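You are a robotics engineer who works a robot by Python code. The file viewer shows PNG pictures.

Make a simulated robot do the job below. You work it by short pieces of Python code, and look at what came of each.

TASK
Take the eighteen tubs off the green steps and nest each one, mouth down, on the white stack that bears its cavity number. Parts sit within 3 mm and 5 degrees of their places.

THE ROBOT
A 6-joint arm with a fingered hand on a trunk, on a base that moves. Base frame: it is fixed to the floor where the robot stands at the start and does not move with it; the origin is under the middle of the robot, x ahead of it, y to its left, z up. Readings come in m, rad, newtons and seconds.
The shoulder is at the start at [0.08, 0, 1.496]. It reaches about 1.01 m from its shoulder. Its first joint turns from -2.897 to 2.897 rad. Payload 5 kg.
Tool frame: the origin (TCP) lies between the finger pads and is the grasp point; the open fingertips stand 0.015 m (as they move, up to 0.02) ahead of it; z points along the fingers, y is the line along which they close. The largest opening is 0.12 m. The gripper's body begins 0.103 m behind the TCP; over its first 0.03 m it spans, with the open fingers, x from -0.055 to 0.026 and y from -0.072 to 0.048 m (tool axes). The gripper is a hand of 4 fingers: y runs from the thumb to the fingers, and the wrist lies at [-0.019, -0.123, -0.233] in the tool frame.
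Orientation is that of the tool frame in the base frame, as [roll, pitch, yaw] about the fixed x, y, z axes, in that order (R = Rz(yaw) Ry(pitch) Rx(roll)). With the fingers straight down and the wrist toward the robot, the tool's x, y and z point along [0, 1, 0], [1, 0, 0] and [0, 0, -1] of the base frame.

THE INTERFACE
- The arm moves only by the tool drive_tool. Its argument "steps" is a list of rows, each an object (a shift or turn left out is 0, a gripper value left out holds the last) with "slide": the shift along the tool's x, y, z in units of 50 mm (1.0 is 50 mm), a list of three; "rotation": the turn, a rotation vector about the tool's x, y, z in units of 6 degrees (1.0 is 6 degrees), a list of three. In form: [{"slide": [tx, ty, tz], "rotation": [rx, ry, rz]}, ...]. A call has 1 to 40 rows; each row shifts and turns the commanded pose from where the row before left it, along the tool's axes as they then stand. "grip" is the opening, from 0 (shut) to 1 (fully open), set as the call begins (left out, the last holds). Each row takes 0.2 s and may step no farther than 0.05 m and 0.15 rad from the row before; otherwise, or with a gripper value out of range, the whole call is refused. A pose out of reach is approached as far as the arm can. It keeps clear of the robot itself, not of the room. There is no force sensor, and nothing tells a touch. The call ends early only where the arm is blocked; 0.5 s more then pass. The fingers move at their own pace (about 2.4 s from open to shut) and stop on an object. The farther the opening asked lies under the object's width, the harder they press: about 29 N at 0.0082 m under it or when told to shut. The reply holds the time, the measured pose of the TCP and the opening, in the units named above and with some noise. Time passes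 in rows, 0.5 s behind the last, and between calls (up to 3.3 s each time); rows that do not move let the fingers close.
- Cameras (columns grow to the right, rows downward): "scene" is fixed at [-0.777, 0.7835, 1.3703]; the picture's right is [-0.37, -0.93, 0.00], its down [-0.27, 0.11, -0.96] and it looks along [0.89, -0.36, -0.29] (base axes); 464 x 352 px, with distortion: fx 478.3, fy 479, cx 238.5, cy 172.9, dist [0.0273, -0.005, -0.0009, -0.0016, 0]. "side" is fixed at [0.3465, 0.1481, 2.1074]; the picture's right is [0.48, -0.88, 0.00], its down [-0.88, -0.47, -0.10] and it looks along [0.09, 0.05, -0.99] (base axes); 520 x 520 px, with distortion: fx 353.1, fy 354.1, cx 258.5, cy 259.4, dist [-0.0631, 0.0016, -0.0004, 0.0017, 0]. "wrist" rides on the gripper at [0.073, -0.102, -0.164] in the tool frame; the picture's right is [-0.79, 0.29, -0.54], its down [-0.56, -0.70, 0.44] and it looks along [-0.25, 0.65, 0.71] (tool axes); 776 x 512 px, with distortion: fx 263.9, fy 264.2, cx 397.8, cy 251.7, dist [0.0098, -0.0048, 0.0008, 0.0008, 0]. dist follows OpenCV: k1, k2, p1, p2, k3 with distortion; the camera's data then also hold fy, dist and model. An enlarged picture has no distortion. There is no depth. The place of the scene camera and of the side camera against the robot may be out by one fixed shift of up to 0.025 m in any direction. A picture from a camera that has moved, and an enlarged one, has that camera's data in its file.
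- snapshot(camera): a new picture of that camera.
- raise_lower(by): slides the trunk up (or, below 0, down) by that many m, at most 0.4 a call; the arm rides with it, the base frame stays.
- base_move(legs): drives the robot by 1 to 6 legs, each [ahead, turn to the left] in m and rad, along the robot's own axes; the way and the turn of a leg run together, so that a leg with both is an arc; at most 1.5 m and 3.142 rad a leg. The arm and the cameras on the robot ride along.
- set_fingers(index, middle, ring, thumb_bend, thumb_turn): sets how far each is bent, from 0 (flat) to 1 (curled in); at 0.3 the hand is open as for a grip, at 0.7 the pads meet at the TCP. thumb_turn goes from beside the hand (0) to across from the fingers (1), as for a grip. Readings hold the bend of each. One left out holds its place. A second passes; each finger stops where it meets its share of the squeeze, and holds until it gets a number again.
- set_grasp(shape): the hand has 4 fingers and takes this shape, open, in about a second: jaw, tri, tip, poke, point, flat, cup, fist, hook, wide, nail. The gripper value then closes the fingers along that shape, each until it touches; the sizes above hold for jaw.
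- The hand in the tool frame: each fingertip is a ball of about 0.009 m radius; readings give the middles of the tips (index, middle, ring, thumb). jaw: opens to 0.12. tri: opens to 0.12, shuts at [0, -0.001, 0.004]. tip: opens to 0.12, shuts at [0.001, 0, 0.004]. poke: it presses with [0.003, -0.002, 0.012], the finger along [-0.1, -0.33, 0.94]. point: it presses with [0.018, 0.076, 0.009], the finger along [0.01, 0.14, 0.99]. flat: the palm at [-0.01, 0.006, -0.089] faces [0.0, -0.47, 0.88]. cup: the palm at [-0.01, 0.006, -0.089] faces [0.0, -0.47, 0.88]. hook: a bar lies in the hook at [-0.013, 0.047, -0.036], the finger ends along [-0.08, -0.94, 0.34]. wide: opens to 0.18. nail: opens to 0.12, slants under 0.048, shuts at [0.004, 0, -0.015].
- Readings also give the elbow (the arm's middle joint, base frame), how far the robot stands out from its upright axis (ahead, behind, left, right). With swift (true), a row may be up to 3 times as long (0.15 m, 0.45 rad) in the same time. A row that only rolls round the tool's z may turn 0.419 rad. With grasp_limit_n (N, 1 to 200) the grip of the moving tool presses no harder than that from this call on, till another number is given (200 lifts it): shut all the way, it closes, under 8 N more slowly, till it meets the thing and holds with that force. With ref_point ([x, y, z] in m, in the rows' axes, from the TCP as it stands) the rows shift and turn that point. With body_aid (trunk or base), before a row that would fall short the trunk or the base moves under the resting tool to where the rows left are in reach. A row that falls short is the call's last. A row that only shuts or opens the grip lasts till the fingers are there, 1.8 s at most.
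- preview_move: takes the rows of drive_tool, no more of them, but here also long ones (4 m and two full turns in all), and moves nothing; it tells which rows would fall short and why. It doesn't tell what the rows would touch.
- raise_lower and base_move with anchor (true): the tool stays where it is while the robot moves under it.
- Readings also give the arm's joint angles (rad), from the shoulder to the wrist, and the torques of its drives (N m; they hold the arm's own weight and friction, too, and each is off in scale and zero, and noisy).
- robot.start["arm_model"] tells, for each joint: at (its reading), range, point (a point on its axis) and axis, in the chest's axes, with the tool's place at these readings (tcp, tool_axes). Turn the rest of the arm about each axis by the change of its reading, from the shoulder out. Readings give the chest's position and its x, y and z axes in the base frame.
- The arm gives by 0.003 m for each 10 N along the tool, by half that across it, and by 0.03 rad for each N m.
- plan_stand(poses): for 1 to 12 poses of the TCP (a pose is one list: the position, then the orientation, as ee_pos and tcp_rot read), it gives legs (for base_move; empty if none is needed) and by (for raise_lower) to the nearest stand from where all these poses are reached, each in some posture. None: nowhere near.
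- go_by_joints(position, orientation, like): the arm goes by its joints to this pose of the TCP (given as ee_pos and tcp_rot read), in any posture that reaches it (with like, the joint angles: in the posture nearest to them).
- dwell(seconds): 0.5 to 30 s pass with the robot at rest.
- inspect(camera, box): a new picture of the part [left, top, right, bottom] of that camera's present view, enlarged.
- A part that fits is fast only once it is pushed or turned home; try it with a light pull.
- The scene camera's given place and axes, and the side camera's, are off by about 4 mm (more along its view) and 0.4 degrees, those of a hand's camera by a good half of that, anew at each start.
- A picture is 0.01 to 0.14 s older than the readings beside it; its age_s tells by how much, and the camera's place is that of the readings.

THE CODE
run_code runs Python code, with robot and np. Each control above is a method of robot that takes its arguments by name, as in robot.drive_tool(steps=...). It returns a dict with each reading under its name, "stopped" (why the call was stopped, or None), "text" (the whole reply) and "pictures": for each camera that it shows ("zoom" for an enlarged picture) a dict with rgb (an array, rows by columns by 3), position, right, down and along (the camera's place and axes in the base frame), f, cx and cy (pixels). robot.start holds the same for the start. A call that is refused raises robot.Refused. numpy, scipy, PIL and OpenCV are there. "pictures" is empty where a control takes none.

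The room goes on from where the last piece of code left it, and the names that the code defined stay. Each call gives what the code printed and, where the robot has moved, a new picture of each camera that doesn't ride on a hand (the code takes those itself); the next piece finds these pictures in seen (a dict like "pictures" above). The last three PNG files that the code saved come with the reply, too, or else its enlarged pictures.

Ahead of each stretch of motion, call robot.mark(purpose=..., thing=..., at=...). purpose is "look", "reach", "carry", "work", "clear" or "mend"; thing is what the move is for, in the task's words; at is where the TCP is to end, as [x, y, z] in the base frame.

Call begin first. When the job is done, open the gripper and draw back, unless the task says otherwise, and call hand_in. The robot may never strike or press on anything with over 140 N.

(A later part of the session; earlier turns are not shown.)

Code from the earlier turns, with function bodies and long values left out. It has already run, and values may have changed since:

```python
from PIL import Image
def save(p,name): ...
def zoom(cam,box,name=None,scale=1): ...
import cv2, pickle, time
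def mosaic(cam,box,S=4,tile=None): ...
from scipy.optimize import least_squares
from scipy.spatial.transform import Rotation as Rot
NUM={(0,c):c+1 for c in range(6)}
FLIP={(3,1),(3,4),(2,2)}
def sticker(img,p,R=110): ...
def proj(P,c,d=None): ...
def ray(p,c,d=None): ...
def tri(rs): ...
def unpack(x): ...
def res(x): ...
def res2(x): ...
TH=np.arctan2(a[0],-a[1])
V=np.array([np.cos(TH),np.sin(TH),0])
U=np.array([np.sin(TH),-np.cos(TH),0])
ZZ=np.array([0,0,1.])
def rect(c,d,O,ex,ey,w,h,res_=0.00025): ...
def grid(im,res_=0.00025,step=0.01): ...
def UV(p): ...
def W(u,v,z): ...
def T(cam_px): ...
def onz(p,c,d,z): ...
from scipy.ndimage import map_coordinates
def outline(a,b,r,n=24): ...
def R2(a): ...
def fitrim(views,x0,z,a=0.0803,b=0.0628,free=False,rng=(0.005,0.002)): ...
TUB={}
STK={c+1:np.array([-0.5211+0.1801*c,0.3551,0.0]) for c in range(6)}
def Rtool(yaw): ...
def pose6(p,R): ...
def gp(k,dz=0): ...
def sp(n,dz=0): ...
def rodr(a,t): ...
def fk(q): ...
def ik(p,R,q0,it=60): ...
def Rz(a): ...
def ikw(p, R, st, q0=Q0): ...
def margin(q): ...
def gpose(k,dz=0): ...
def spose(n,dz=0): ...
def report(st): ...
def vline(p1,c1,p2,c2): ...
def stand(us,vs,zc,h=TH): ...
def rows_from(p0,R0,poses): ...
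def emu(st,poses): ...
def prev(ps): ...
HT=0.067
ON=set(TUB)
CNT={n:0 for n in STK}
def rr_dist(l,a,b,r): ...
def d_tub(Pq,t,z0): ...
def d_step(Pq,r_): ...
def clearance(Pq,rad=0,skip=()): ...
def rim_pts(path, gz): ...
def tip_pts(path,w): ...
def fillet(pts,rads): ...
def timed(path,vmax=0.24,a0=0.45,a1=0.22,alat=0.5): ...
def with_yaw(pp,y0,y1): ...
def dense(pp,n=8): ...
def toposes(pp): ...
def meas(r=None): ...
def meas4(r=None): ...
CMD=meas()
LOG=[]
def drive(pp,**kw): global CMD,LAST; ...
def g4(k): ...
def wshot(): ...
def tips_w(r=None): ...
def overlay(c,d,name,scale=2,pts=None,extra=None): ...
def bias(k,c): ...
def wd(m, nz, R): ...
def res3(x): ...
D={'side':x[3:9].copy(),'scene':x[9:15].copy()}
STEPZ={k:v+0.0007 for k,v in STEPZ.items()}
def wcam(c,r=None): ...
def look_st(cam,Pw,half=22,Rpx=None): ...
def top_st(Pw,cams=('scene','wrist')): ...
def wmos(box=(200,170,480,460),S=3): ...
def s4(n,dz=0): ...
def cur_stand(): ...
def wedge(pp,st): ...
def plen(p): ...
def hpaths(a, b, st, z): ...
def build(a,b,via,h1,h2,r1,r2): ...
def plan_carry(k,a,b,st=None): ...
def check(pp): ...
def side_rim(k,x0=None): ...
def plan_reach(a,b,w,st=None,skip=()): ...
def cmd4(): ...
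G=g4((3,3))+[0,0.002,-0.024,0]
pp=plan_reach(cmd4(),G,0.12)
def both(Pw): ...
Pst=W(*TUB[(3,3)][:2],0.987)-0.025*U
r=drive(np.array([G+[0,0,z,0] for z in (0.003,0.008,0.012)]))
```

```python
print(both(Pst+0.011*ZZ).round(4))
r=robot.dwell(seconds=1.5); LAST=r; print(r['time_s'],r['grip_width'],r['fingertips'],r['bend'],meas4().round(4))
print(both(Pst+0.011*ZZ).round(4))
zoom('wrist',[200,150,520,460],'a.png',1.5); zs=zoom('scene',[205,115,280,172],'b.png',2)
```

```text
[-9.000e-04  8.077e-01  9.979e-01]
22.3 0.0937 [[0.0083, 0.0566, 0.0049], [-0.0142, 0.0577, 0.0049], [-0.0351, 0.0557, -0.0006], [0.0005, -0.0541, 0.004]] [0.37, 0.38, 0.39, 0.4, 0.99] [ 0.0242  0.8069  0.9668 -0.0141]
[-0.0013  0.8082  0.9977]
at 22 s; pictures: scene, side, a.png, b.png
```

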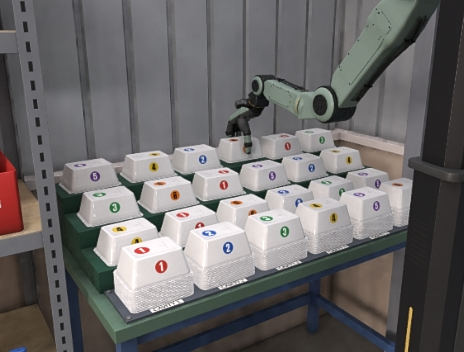

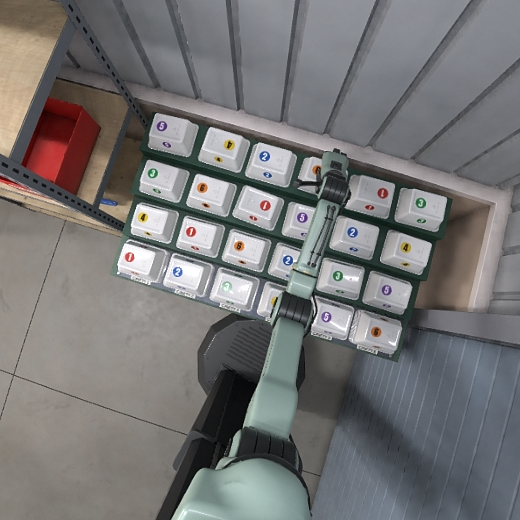

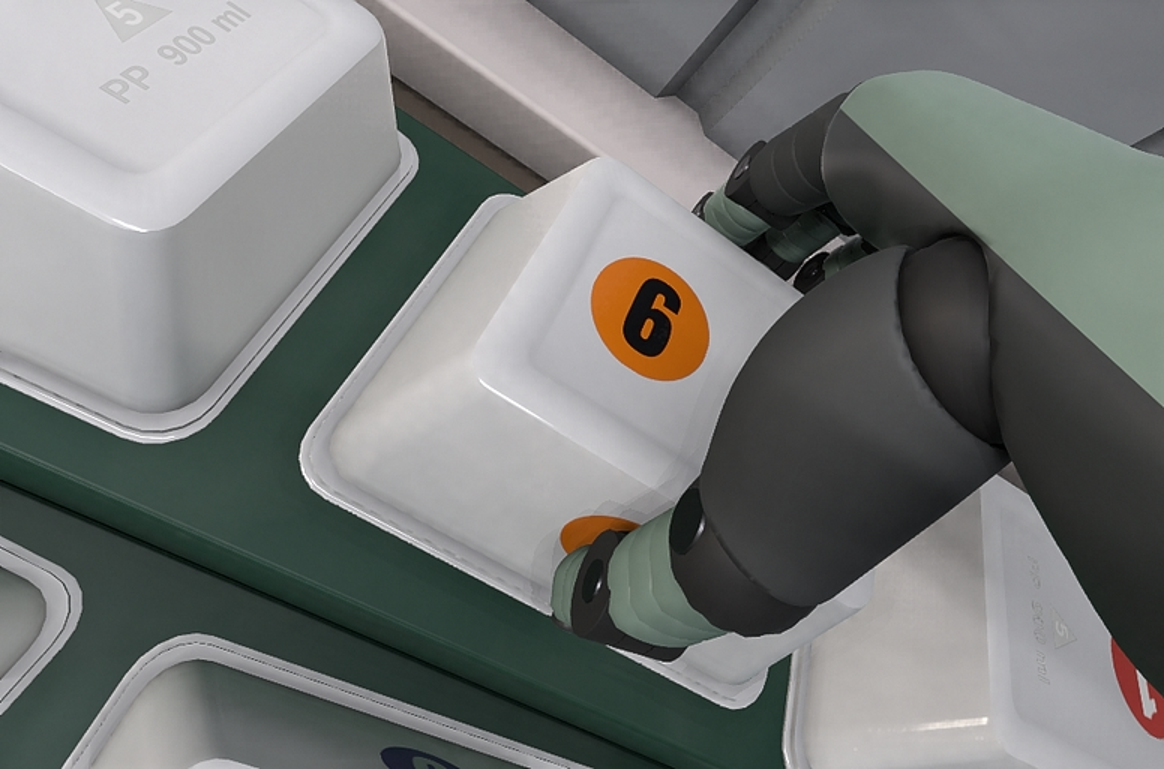

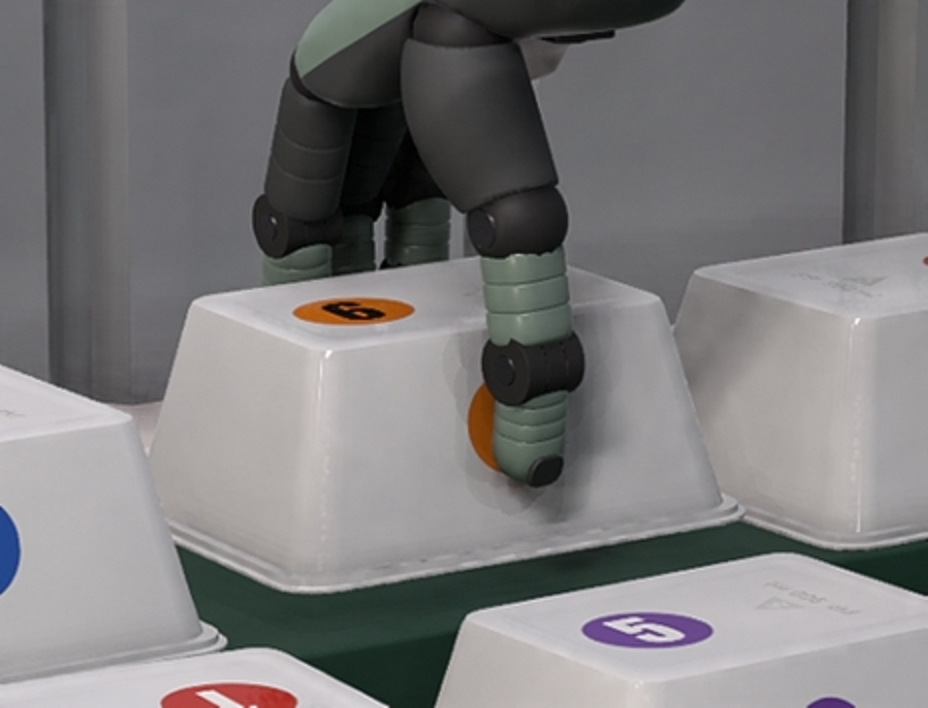

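```python
ZT=0.0659; ZS=ZT-0.0271; SL=np.arctan(0.262)
RTAB=np.stack([U,V,ZZ],1)
def tubT(y): return RTAB@y[:3],RTAB@Rot.from_rotvec(y[3:]).as_matrix()
def circles(flip):
    t=np.linspace(0,2*np.pi,72,endpoint=False)[:,None]
    e1=np.array([1,0,0.]); e2=np.array([0,1,0.]); e3=np.array([0,np.sin(SL),np.cos(SL)])
    nt=np.cos(t)*e1+np.sin(t)*e2; ns=np.cos(t)*e1+np.sin(t)*e3
    return (np.array([0.025 if flip else -0.025,0,ZT])+0.0179*nt,nt),(np.array([0,-0.0495,ZS])+0.0149*ns,ns)
def fit6(views,y0,flip,rngs=(0.006,0.003,0.0015),rim=True,show=None):
    y=np.array(y0,float); (ct,nt),(cs,ns)=circles(flip)
    pr,nr=outline(0.0801,0.063,0.016,16); pr=np.c_[pr,np.full(len(pr),0.0015)]; nr=np.c_[nr,np.zeros(len(nr))]
    for R_ in rngs:
        O=[]; o,Rm=tubT(y)
        for c,d in views:
            img=np.asarray(c['rgb']).astype(np.float32)
            for kind,Pm,Nm in [('c',ct,nt),('c',cs,ns)]+([('r',pr,nr)] if rim else []):
                q=proj(o+Pm@Rm.T,c,d); qn=proj(o+(Pm+0.001*Nm)@Rm.T,c,d)-q
                tg=np.cross(Nm,[0,0,1.] if abs(Nm[:,2]).max()<0.1 else [0,-np.cos(SL),np.sin(SL)])
                qt=proj(o+(Pm+0.001*tg)@Rm.T,c,d)-q; qt/=np.linalg.norm(qt,axis=1,keepdims=True)
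                n2=np.c_[qt[:,1],-qt[:,0]]; n2*=np.sign((n2*qn).sum(1))[:,None]
                ppm=c['f']/((o-c['position'])@c['along'])
                ts=np.arange(-R_*ppm-4,R_*ppm+4,0.5)
                m=q[:,None]+ts[None,:,None]*n2[:,None]
                I=np.stack([map_coordinates(img[...,k],[m[...,1],m[...,0]],order=1,cval=0) for k in range(3)],-1)
                ch=I.max(2)-I.min(2); lo=I.min(2)
                for i in range(len(q)):
                    if kind=='c':
                        hi=ch[i].max()
                        if hi<60: continue
                        j=np.where(ch[i]>(hi+6)/2)[0].max()
                        if j>len(ts)-9 or j<3 or lo[i,j+7]<115 or ch[i,j+7]>22: continue
                        a_=I[i,max(j-5,0)]
                        if a_.min()>95 and a_.argmax()==1 and a_.max()-a_.min()<60: continue
                    else:
                        gq=(I[i,:,1]-I[i,:,0]>8)&(I[i,:,0]<95)
                        if not gq[-6:].all() or lo[i].max()<140: continue
                        j=np.where(I[i,:,0]>(np.percentile(I[i,:,0],90)+I[i,-3,0])/2)[0].max()
                        if j<6 or j>len(ts)-8 or ch[i,j-4]>18: continue
                    O.append((c,d,Pm[i],m[i,j]+0.25*n2[i],n2[i],ppm))
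        gs=[]
        for c,d in views:
            oo=[a for a in O if a[0] is c]
            if oo: gs.append((c,d,*[np.array([a[k] for a in oo]) for k in (2,3,4,5)]))
        def f(y):
            o,Rm=tubT(y)
            return np.concatenate([((proj(o+Pm@Rm.T,c,d)-E)*N).sum(1)/ppm/0.0003 for c,d,Pm,E,N,ppm in gs]+[(y-y0)/np.array([.005]*3+[.08]*3)])
        y=least_squares(f,y,loss='soft_l1' if R_>0.004 else 'cauchy',x_scale=[.001]*3+[.02]*3).x
    if show:
        ims=[]; o,Rm=tubT(y)
        for c,d in views:
            im=np.array(c['rgb']).astype(np.uint8).copy(); sc=700/im.shape[0]; im=cv2.resize(im,None,fx=sc,fy=sc,interpolation=cv2.INTER_CUBIC)
            tp=outline(0.06,0.0425,0.01,12)[0]
            for p in np.vstack([ct[::2],cs[::2],pr,np.c_[tp,np.full(len(tp),HT-0.001)]]):
                q=(proj(o+Rm@p,c,d)+0.5)*sc-0.5; cv2.circle(im,(int(round(q[0])),int(round(q[1]))),1,(255,0,255),-1)
            ims.append(im[:700])
        Image.fromarray(np.hstack(ims)).save(show)
    return y,[len(a[2]) for a in gs],np.median(np.abs(f(y)[:-6]))*0.3
def czoom(cam,Pw,hx=42):
    base=robot.start['pictures'][cam]; H,W_=base['rgb'].shape[:2]; q=proj(Pw,base,D[cam]); hy=hx*H/W_
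    l=int(np.clip(q[0]-hx,0,W_-2*hx-1)); t=int(np.clip(q[1]-hy,0,H-2*hy-1))
    return zoom(cam,[l,t,int(l+2*hx),int(t+2*hy)]),D[cam]
def wzoom():
    z=zoom('wrist',[170,170,530,460]); return z,wcam(z)
def inhand(k,gz,show='a.png',cams=('scene',)):
    m=meas4(); y0=np.r_[m[0],m[1],m[2]-gz,0,0,m[3]]
    vs=[wzoom()]+[czoom(c,W(*m[:3])-0.02*ZZ) for c in cams]
    y,cnt,e=fit6(vs,y0,k in FLIP,show=show)
    print('in hand: rim centre - TCP mm',((y[:3]-m[:3])*1000).round(1),'tilt/yaw deg',np.degrees(y[3:]-[0,0,m[3]]).round(1),cnt,round(e,2))
    return y
y=inhand((3,3),0.035)
```

```text
in hand: rim centre - TCP mm [  0.3  -1.4 -34.8] tilt/yaw deg [-1.2 -0.8 -3.1] [100, 119] 0.28
at 22 s; pictures: a.png
```

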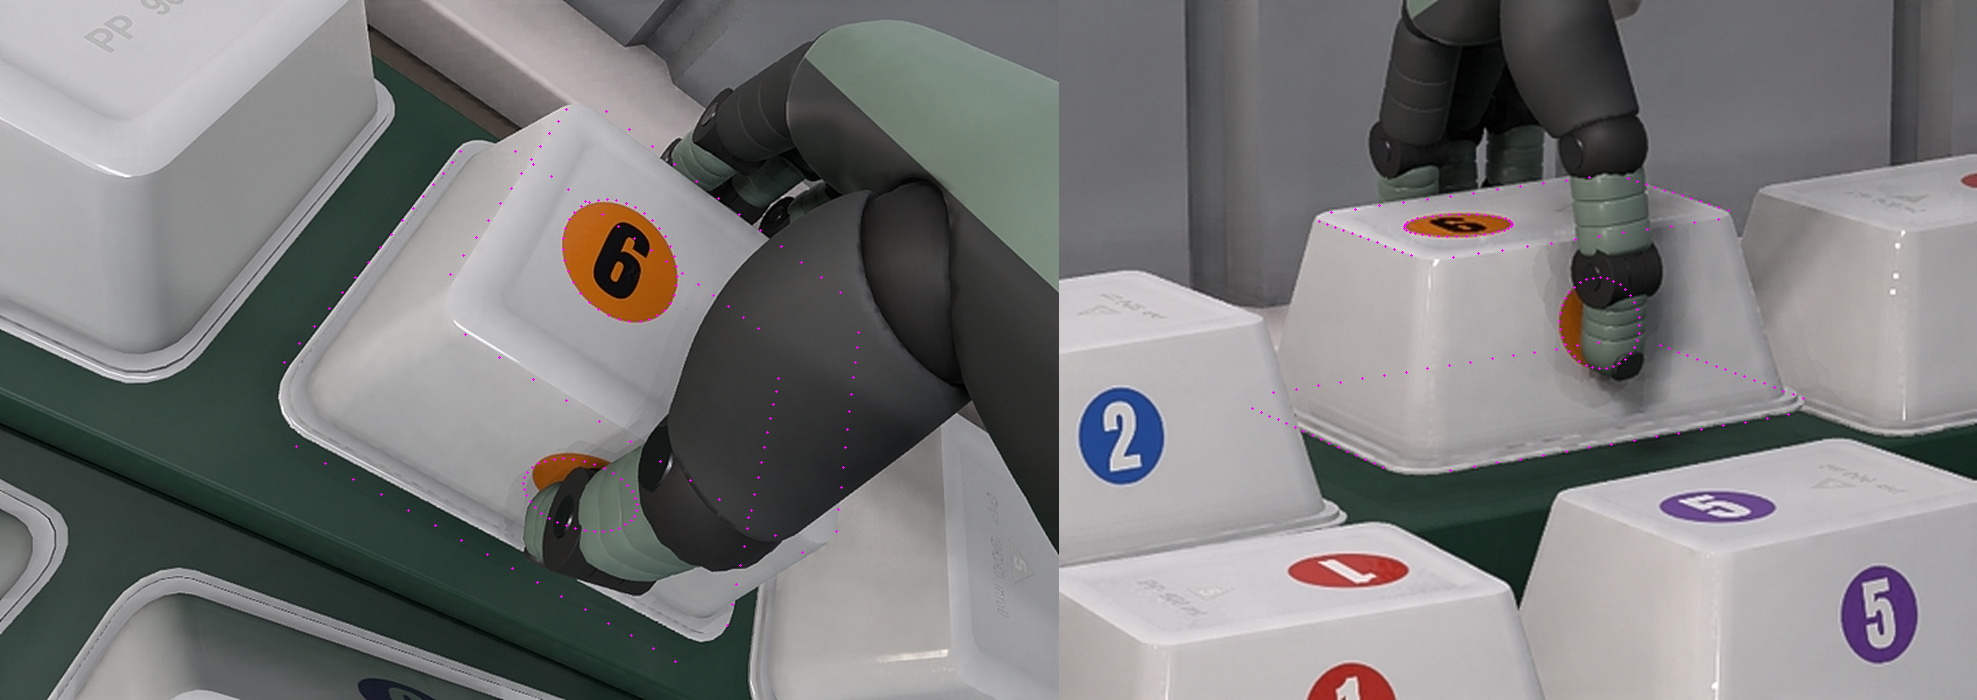

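```python
m=meas4(); vs=[wzoom(),czoom('scene',W(*m[:3])-0.02*ZZ)]
for rx in (-0.06,0.0,0.06):
    y0=np.r_[m[0],m[1],m[2]-0.035,rx,0,m[3]]
    y,cnt,e=fit6(vs,y0,False,rngs=(0.010,0.006,0.003,0.0015),show='a.png' if rx<0 else None)
    print(((y[:3]-m[:3])*1000).round(1),np.degrees(y[3:]-[0,0,m[3]]).round(1),cnt,round(e,2))
zoom('side',[295,150,350,205],'b.png',2)
c,d=wmos((200,170,480,460),4); save(c,'c.png')
```

```text
[  0.3   1.7 -35.1] [-0.5 -0.7 -1.5] [116, 118] 0.3
[  0.3   1.6 -35. ] [-0.5 -0.8 -1.4] [116, 118] 0.36
[  0.3   1.7 -35. ] [-0.5 -0.8 -1.4] [116, 118] 0.33
at 22 s; pictures: a.png, b.png, c.png
```

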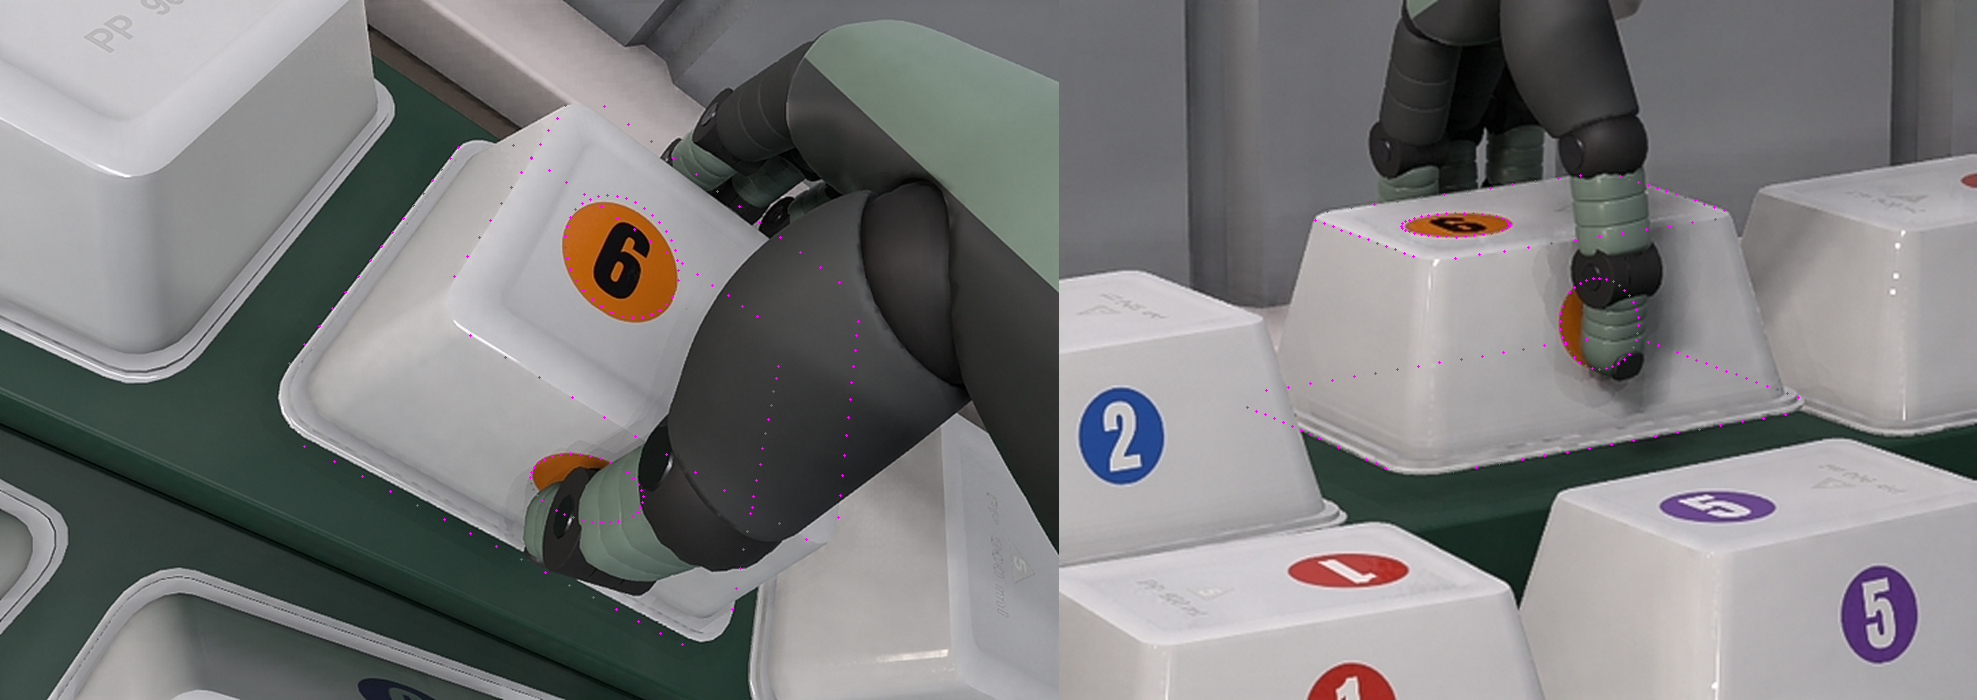

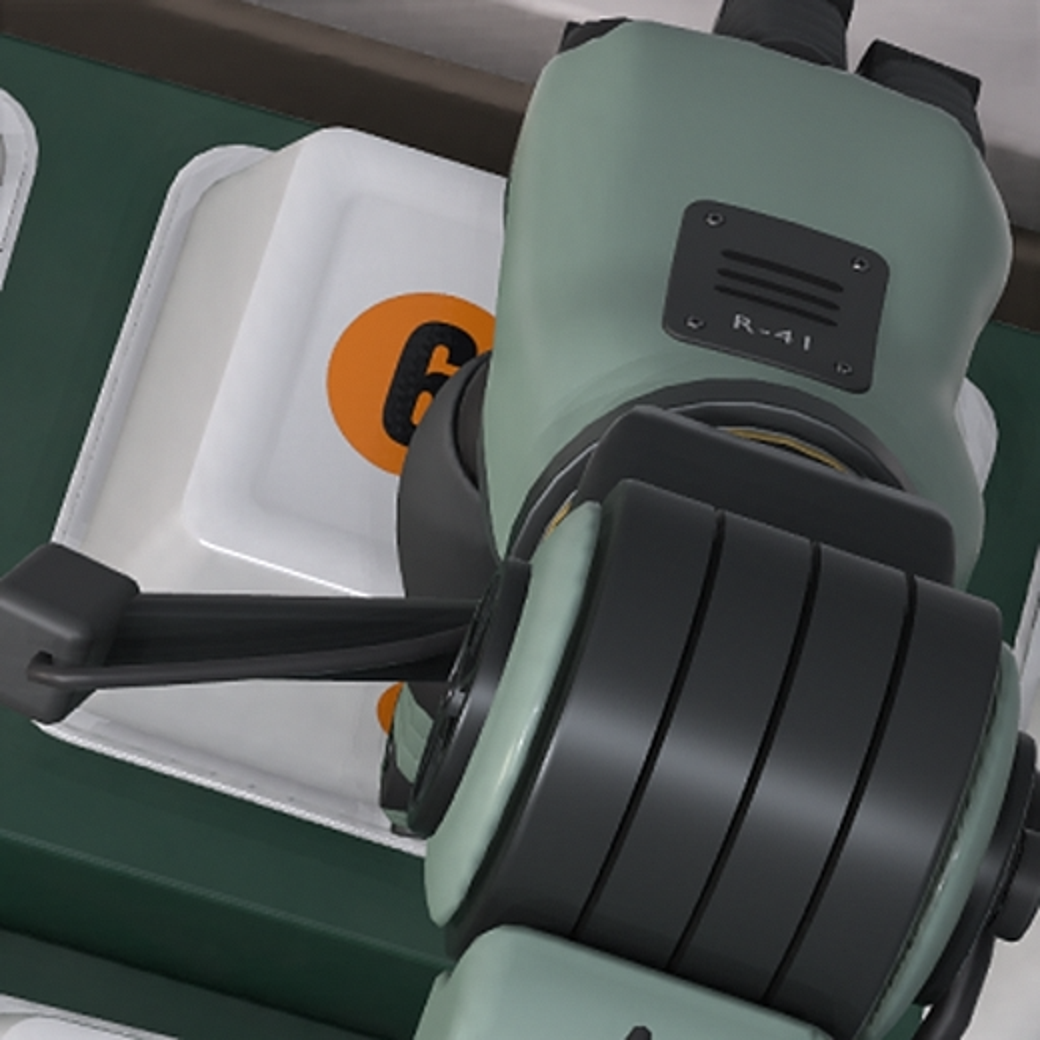

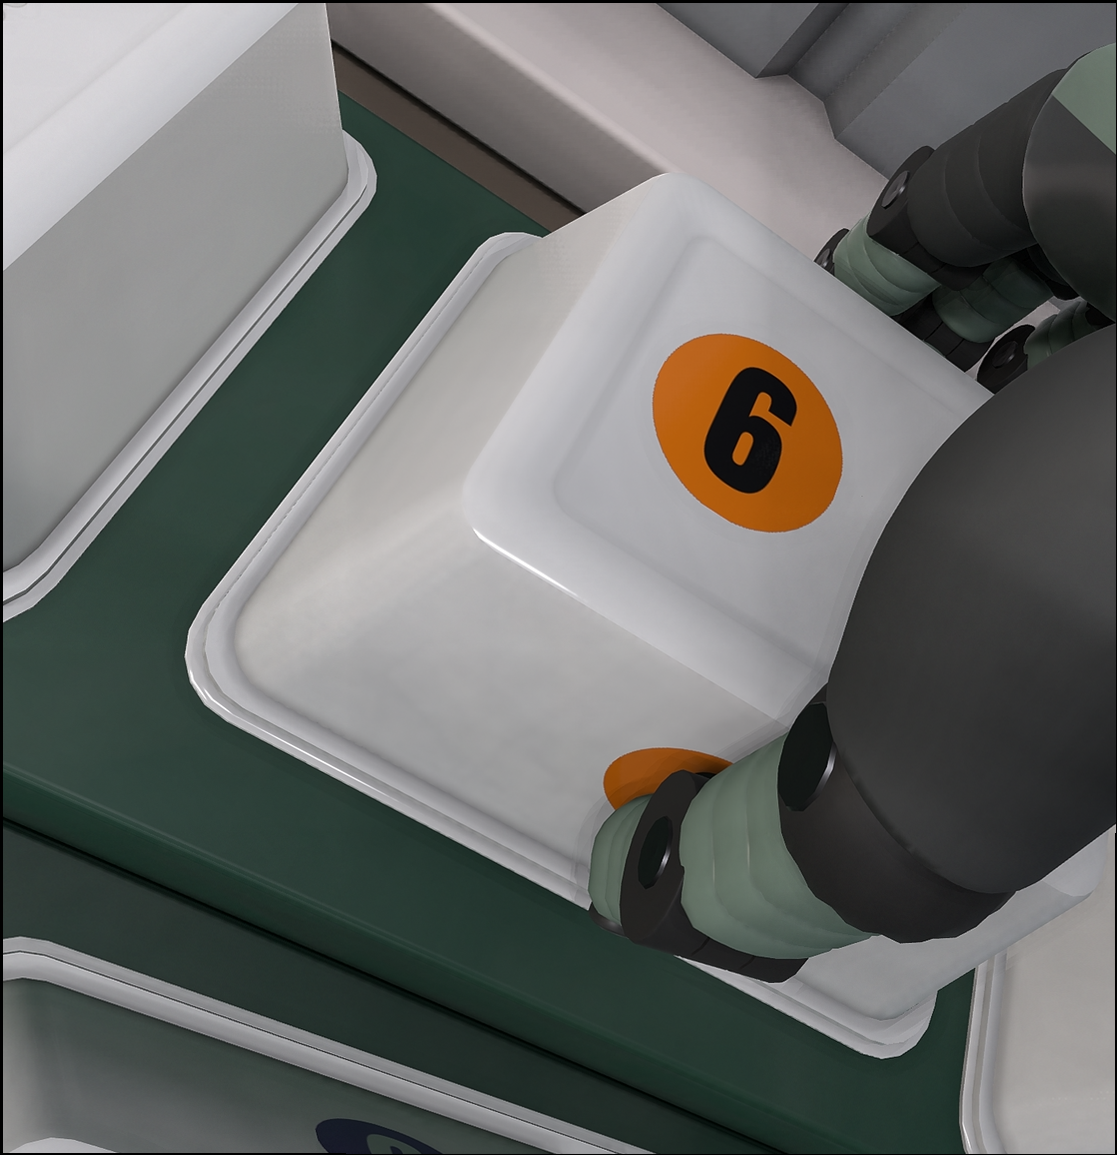

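```python
GZ=0.035; OFFV=-0.0005
b=s4(6,0.008); b[3]=np.radians(1.2)
pp=plan_carry((3,3),cmd4(),b); assert check(pp[1:])
r=drive(pp[1:]); ON.discard((3,3)); print(r['fingertips'],r['joint torques'])
z,d=wzoom(); save(z,'a.png')
zoom('scene',[360,150,420,235],'b.png',2); zoom('side',[340,295,410,365],'c.png',1.5)
```

```text
carry (3, 3) -> 6 h1 0.105 h2 0.082 clear (0.019, (3, 4)) via [] wedge 0.152 rows 22
t 27.2 rows 22 stopped None err mm [1.2 0.9 0.4] rot err deg [ 0.09  0.06 -0.06] grip 0.0951 chest z 1.4965
[[0.0083, 0.0566, 0.0049], [-0.014, 0.057, 0.0057], [-0.0357, 0.0547, 0.0009], [0.0005, -0.0541, 0.004]] [2.37, 12.86, -0.61, 9.73, 1.8, 0.85, -0.03]
at 27 s; pictures: scene, side, a.png, b.png, c.png
```

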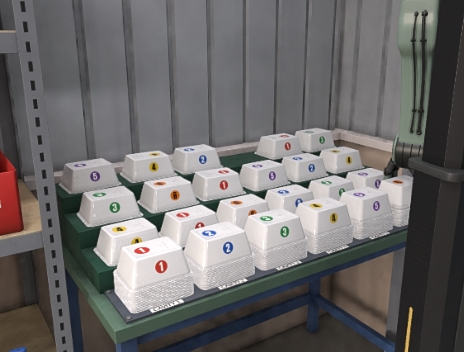

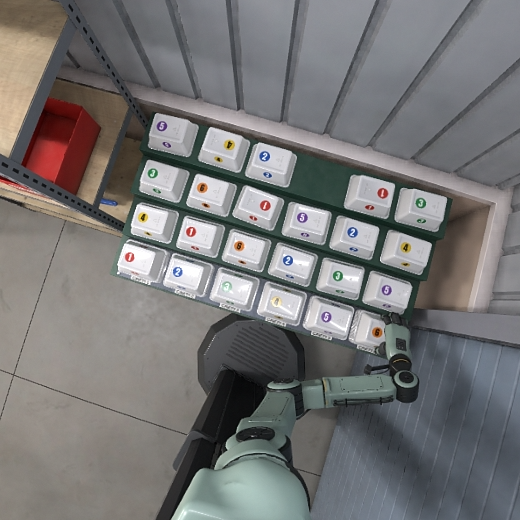

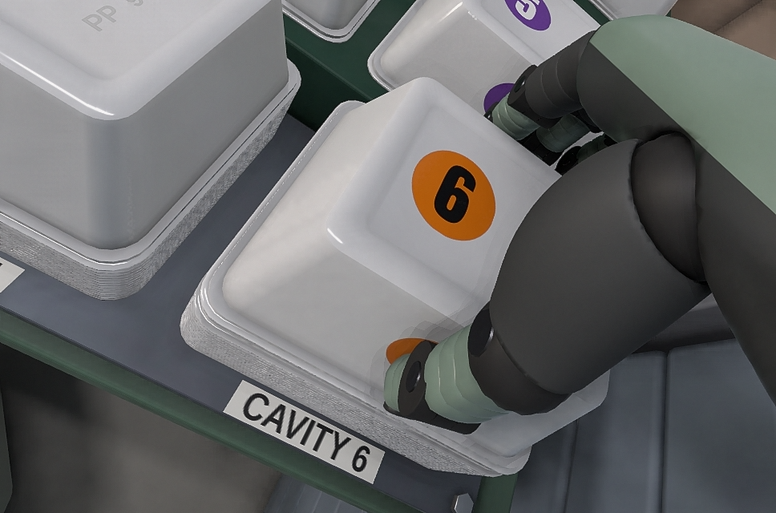

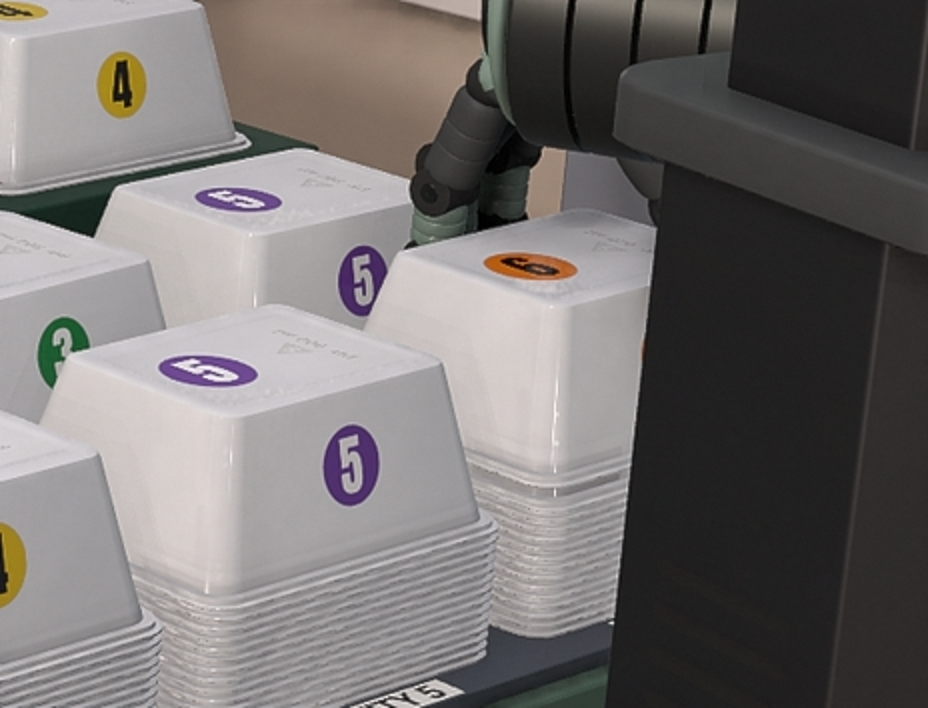

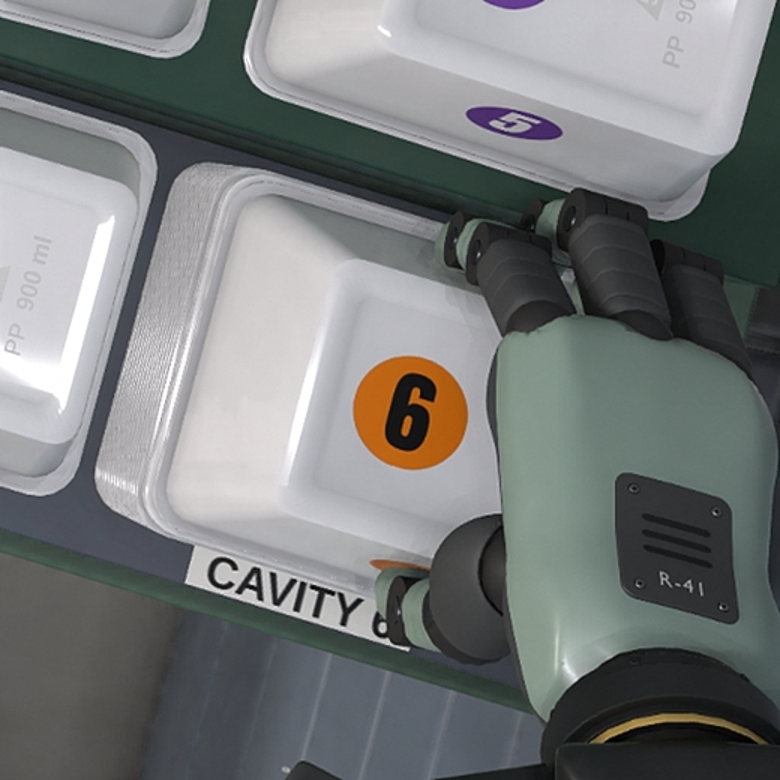

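```python
b2=b-[0,0,0.006,0]
robot.mark(purpose='clear',thing='tub 6 on the cavity 6 stack',at=list(map(float,W(*b2[:3]))))
r=drive(np.array([b2,b2]),grip=0.93); CNT[6]+=1; print(r['fingertips'])
def seat_check(n,flip,cams=('scene','wrist')):
    t=STK[n]; Pw=W(t[0]+(0.025 if flip else -0.025),t[1],STEPZ[0]+0.004*CNT[n]+ZT)
    s_,_=top_st(Pw,cams); print('stack',n,'count',CNT[n],'top sticker - expected mm',(UV(s_-Pw)*1000).round(1)); return UV(s_-Pw)
seat_check(6,False); seat_check(6,False,('scene','side'))
z,d=wzoom(); save(z,'a.png')
zoom('scene',[360,165,420,235],'b.png',2)
```

```text
t 28.1 rows 2 stopped None err mm [-0.3  1.5 -1.6] rot err deg [0.09 0.06 0.  ] grip 0.1017 chest z 1.4965
[[0.0078, 0.0612, 0.0053], [-0.0145, 0.0603, 0.0052], [-0.0359, 0.0598, 0.0001], [-0.0001, -0.0587, 0.0038]]
stack 6 count 1 top sticker - expected mm [ 2.9  2.3 -1.3]
stack 6 count 1 top sticker - expected mm [-0.1  0.3  0.2]
at 28 s; pictures: scene, side, a.png, b.png
```

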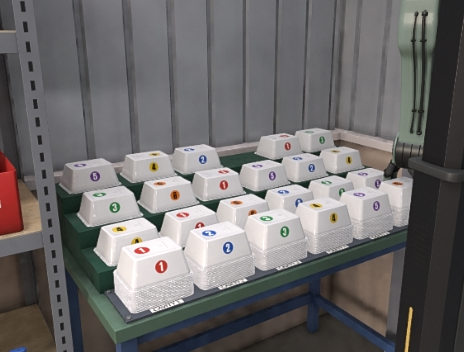

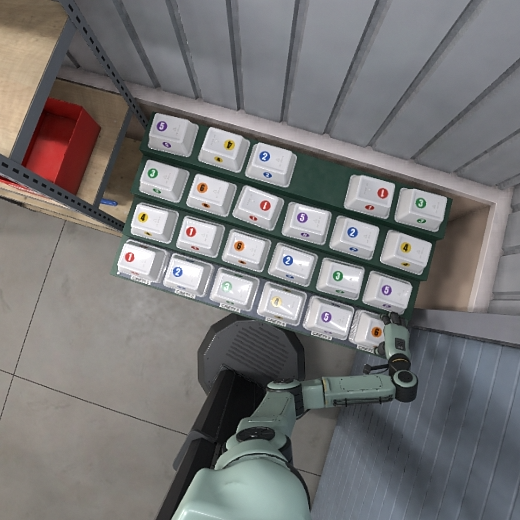

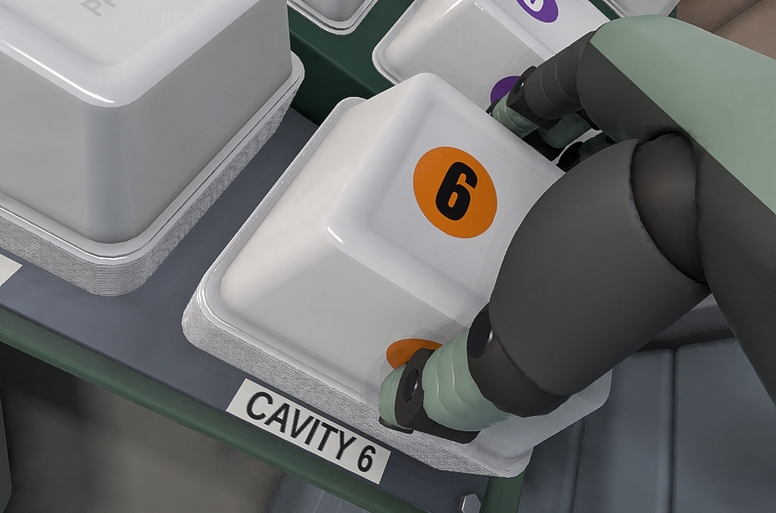

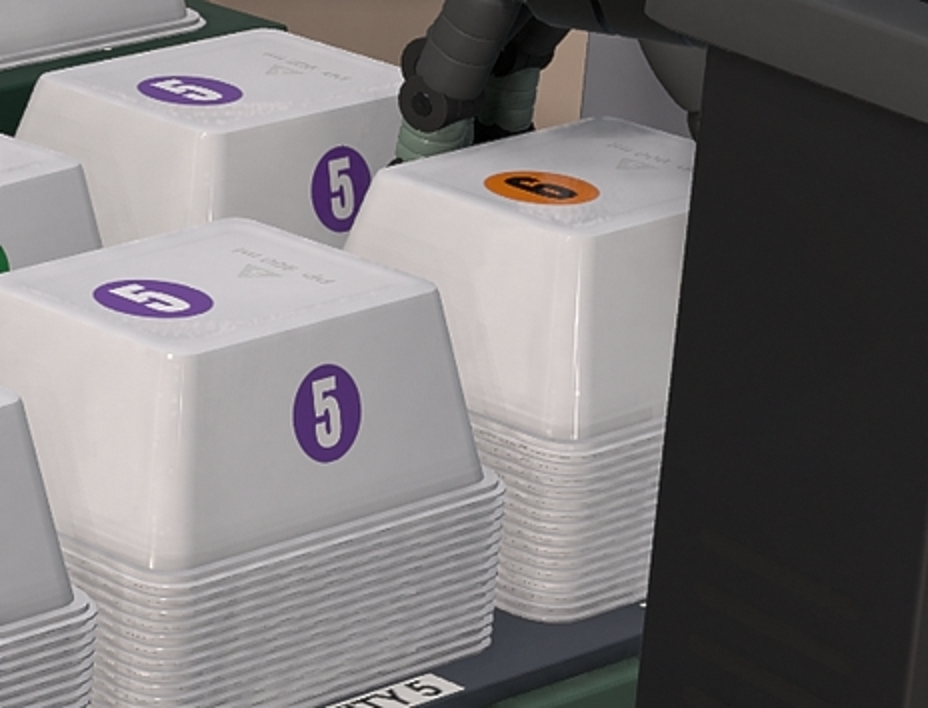

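```python
GZ=HT-0.016; OFFV=0.0
CEN=W(-0.060,0.090,0)
STANDS={'S':[0,0,0,1.4965],'B':[CEN[0],CEN[1],TH+0.52,1.4965],'A':[CEN[0],CEN[1],TH-0.52,1.4965]}
def feas(p4,st):
    q,e,pts=ikw(W(*p4[:3]),Rtool(p4[3]),st)
    return e<1e-4 and q[3]>0.45 and q[3]<2.53 and abs(q[0])<np.radians(117) and abs(q[5])<1.97 and wedge(p4[None],st)>0.008
OKP={(k,s_):feas(g4(k),st) for k in ON for s_,st in STANDS.items()}
OKS={(n,s_):feas(s4(n),st) and feas(s4(n,0.1),st) for n in STK for s_,st in STANDS.items()}
for k in sorted(ON): print(k,NUM[k],[s_ for s_ in STANDS if OKP[k,s_] and OKS[NUM[k],s_]])
def hlen(a,b,st):
    try: via=hpaths(a,b,st,0.96)
    except Exception: return 5
    return plen(fillet([np.r_[a[:2],0]]+[np.r_[v,0] for v in via]+[np.r_[b[:2],0]],[0.3]*len(via)))
t0=time.time()
LL={(k,n,s_):hlen(g4(k),s4(n),st) for k in ON for n in STK for s_,st in STANDS.items() if OKP[k,s_] and OKS[n,s_] and OKS[NUM[k],s_]}
print(time.time()-t0)
```

```text
(1, 0) 4 ['B']
(1, 1) 1 ['S', 'B', 'A']
(1, 2) 6 ['S', 'A']
(1, 3) 2 ['S']
(1, 4) 3 ['A']
(1, 5) 5 ['B']
(2, 0) 3 ['A']
(2, 1) 6 ['S', 'B', 'A']
(2, 2) 1 ['S', 'B', 'A']
(2, 3) 5 ['B']
(2, 4) 2 ['S', 'A']
(2, 5) 4 ['B']
(3, 0) 5 ['B']
(3, 1) 4 ['B']
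(3, 2) 2 ['S', 'A']
(3, 4) 1 ['S', 'B', 'A']
(3, 5) 3 ['A']
4.431616306304932
at 28 s; pictures: none, as the robot has not moved
```

```python
import random
OPT={k:[s_ for s_ in 'SBA' if OKP[k,s_] and OKS[NUM[k],s_]] for k in ON}
def cost(order,ph):
    seq=[k for s_ in 'SBA' for k in order if ph[k]==s_]; n=6; cs='S'; L=0
    for k in seq:
        s_=ph[k]
        if s_==cs: L+=LL[k,n,s_]
        else:
            if not OKP[k,cs] or k[0]==1 and k[1] in (2,3): return 99,seq
            L+=hlen0(k,n,cs)
        L+=LL[k,NUM[k],s_]; n=NUM[k]; cs=s_
    return L,seq
_h={}
def hlen0(k,n,s_):
    if (k,n,s_) not in _h: _h[k,n,s_]=hlen(g4(k),s4(n),STANDS[s_])
    return _h[k,n,s_]
best=(1e9,)
for seed in range(6):
    rnd=random.Random(seed); order=list(ON); rnd.shuffle(order); ph={k:rnd.choice(OPT[k]) for k in ON}; c_=cost(order,ph)[0]
    for it in range(20000):
        Tm=0.15*(1-it/20000)+1e-3; o2_=order[:]; p2=dict(ph); i,j=rnd.randrange(17),rnd.randrange(17); u_=rnd.random()
        if u_<0.4: o2_[i],o2_[j]=o2_[j],o2_[i]
        elif u_<0.8: o2_.insert(j,o2_.pop(i))
        else: k=o2_.pop(i); p2[k]=rnd.choice(OPT[k]); o2_.insert(j,k)
        c2,seq=cost(o2_,p2)
        if c2<c_ or rnd.random()<np.exp((c_-c2)/Tm):
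            order,ph,c_=o2_,p2,c2
            if c2<best[0]: best=(c2,[(k,NUM[k],p2[k]) for k in seq])
print(best)
```

```text
(np.float64(14.872868552100103), [((2, 4), 2, 'S'), ((1, 3), 2, 'S'), ((2, 1), 6, 'S'), ((1, 5), 5, 'B'), ((3, 4), 1, 'B'), ((1, 0), 4, 'B'), ((3, 1), 4, 'B'), ((2, 3), 5, 'B'), ((2, 5), 4, 'B'), ((2, 2), 1, 'B'), ((3, 0), 5, 'B'), ((1, 4), 3, 'A'), ((3, 2), 2, 'A'), ((1, 1), 1, 'A'), ((2, 0), 3, 'A'), ((1, 2), 6, 'A'), ((3, 5), 3, 'A')])
at 28 s; pictures: none, as the robot has not moved
```

```python
ORDER=best[1]
WOPEN=0.104
def name(k): return 'tub %d on the %s green step'%(NUM[k],{1:'lowest',2:'middle',3:'top'}[k[0]])
def fl(p): return [round(float(a),4) for a in p]
def grasp4(k):
    G=g4(k); G[1]-=0.0012 if k[0]<3 else 0.0005
    return G
def reach(k,w=WOPEN,G=None):
    G=grasp4(k) if G is None else G
    pp=plan_reach(cmd4(),G,w); assert check(pp[1:])
    print('  at grasp: clearance',clearance(tip_pts(G[None],w),0.009),clearance(tip_pts(G[None],w),0.009,skip=(k,)))
    robot.mark(purpose='reach',thing=name(k),at=fl(W(*G[:3])))
    r=drive(pp[1:],grip=w/0.12); assert r['stopped'] is None
    return r
def span(r=None):
    f_=np.array((r or LAST)['fingertips']); return round(f_[:2,1].mean(),4),round(f_[3,1],4),round(f_[:2,1].mean()-f_[3,1],4)
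def grip():
    r=drive(cmd4()[None],grip=0.0,grasp_limit_n=8); print('  tips',span()); return r
r=drive(cmd4()[None],grip=0.91); print(span())
k=(2,4); reach(k); print(span())
z,d=wzoom(); save(z,'a.png')
save(czoom('side',W(*cmd4()[:3]),30)[0],'b.png')
save(czoom('scene',W(*cmd4()[:3]),39)[0],'c.png')
```

```text
t 29.0 rows 1 stopped None err mm [-0.2  1.6 -1.6] rot err deg [0.21 0.06 0.  ] grip 0.1084 chest z 1.4965
(np.float64(0.0651), np.float64(-0.0648), np.float64(0.1299))
reach h1 0.065 h2 0.075 clear (0.0089, 6) (0.0168, 6) via [] wedge 0.169 rows 15
  at grasp: clearance (0.0022, (2, 4)) (0.0042, 'step3')
t 32.4 rows 15 stopped None err mm [ 2.1 -0.2 -1.7] rot err deg [-0.03 -0.23 -0.26] grip 0.103 chest z 1.4965
(np.float64(0.0612), np.float64(-0.0619), np.float64(0.1231))
at 32 s; pictures: scene, side, a.png, b.png, c.png
```

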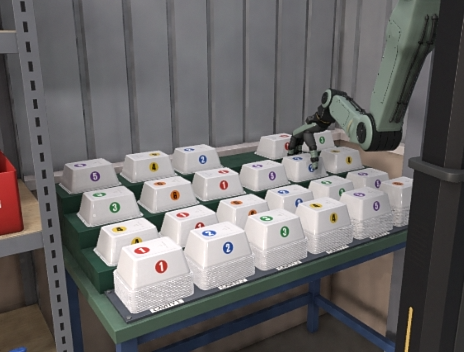

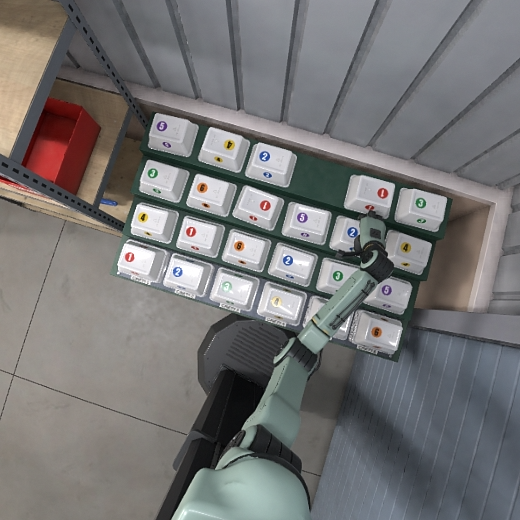

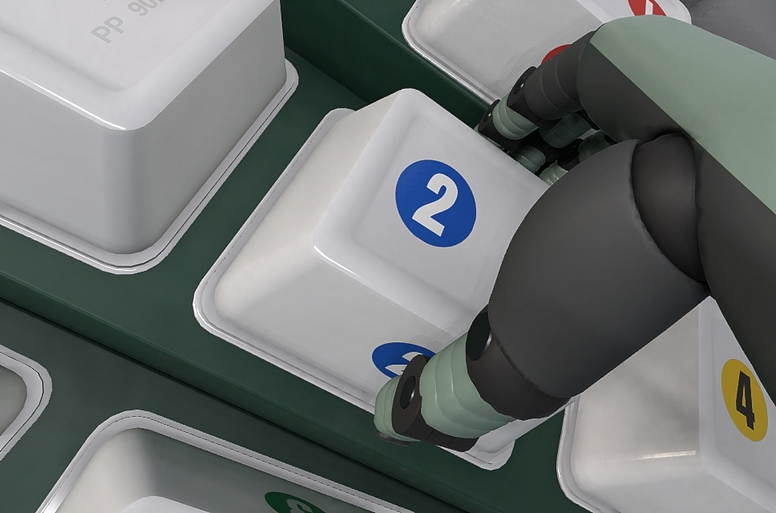

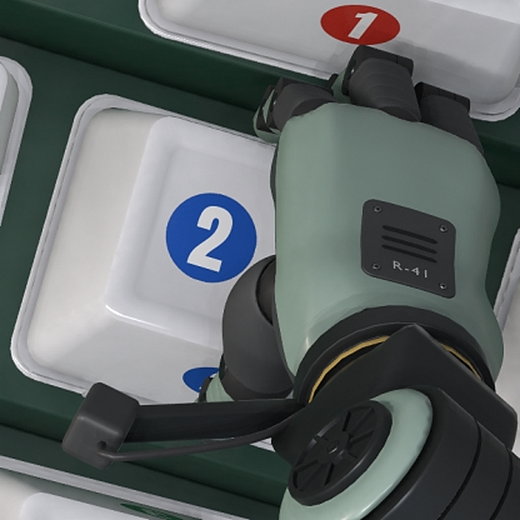

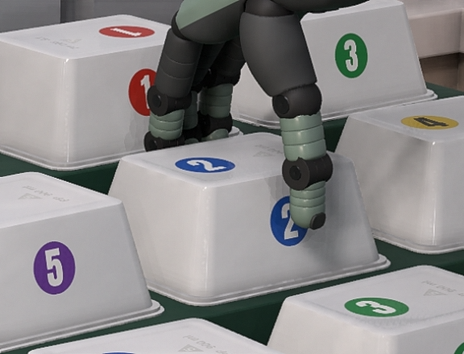

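```python
grip()
G=cmd4()
robot.mark(purpose='carry',thing='tub 2 to the cavity 2 stack',at=fl(W(*s4(2)[:3])))
r=drive(np.array([G+[0,0,z,0] for z in (0.002,0.006,0.014,0.026,0.034)])); print(span(),r['fingertips'])
y=inhand(k,GZ)
```

```text
t 33.7 rows 1 stopped None err mm [ 1.3  0.  -1.1] rot err deg [-0.03 -0.23 -0.26] grip 0.0885 chest z 1.4965
  tips (np.float64(0.055), np.float64(-0.0518), np.float64(0.1068))
t 35.1 rows 5 stopped None err mm [ 0.5  2.4 -0.2] rot err deg [-0.15 -0.34 -0.26] grip 0.0881 chest z 1.4965
(np.float64(0.0542), np.float64(-0.0508), np.float64(0.105)) [[0.0083, 0.0544, 0.0047], [-0.0138, 0.054, 0.0052], [-0.0351, 0.0526, -0.0001], [0.0002, -0.0508, 0.0043]]
in hand: rim centre - TCP mm [ -0.6   0.8 -50.9] tilt/yaw deg [ 0.9 -0.6 -0.9] [122, 117] 0.4
at 35 s; pictures: scene, side, a.png
```

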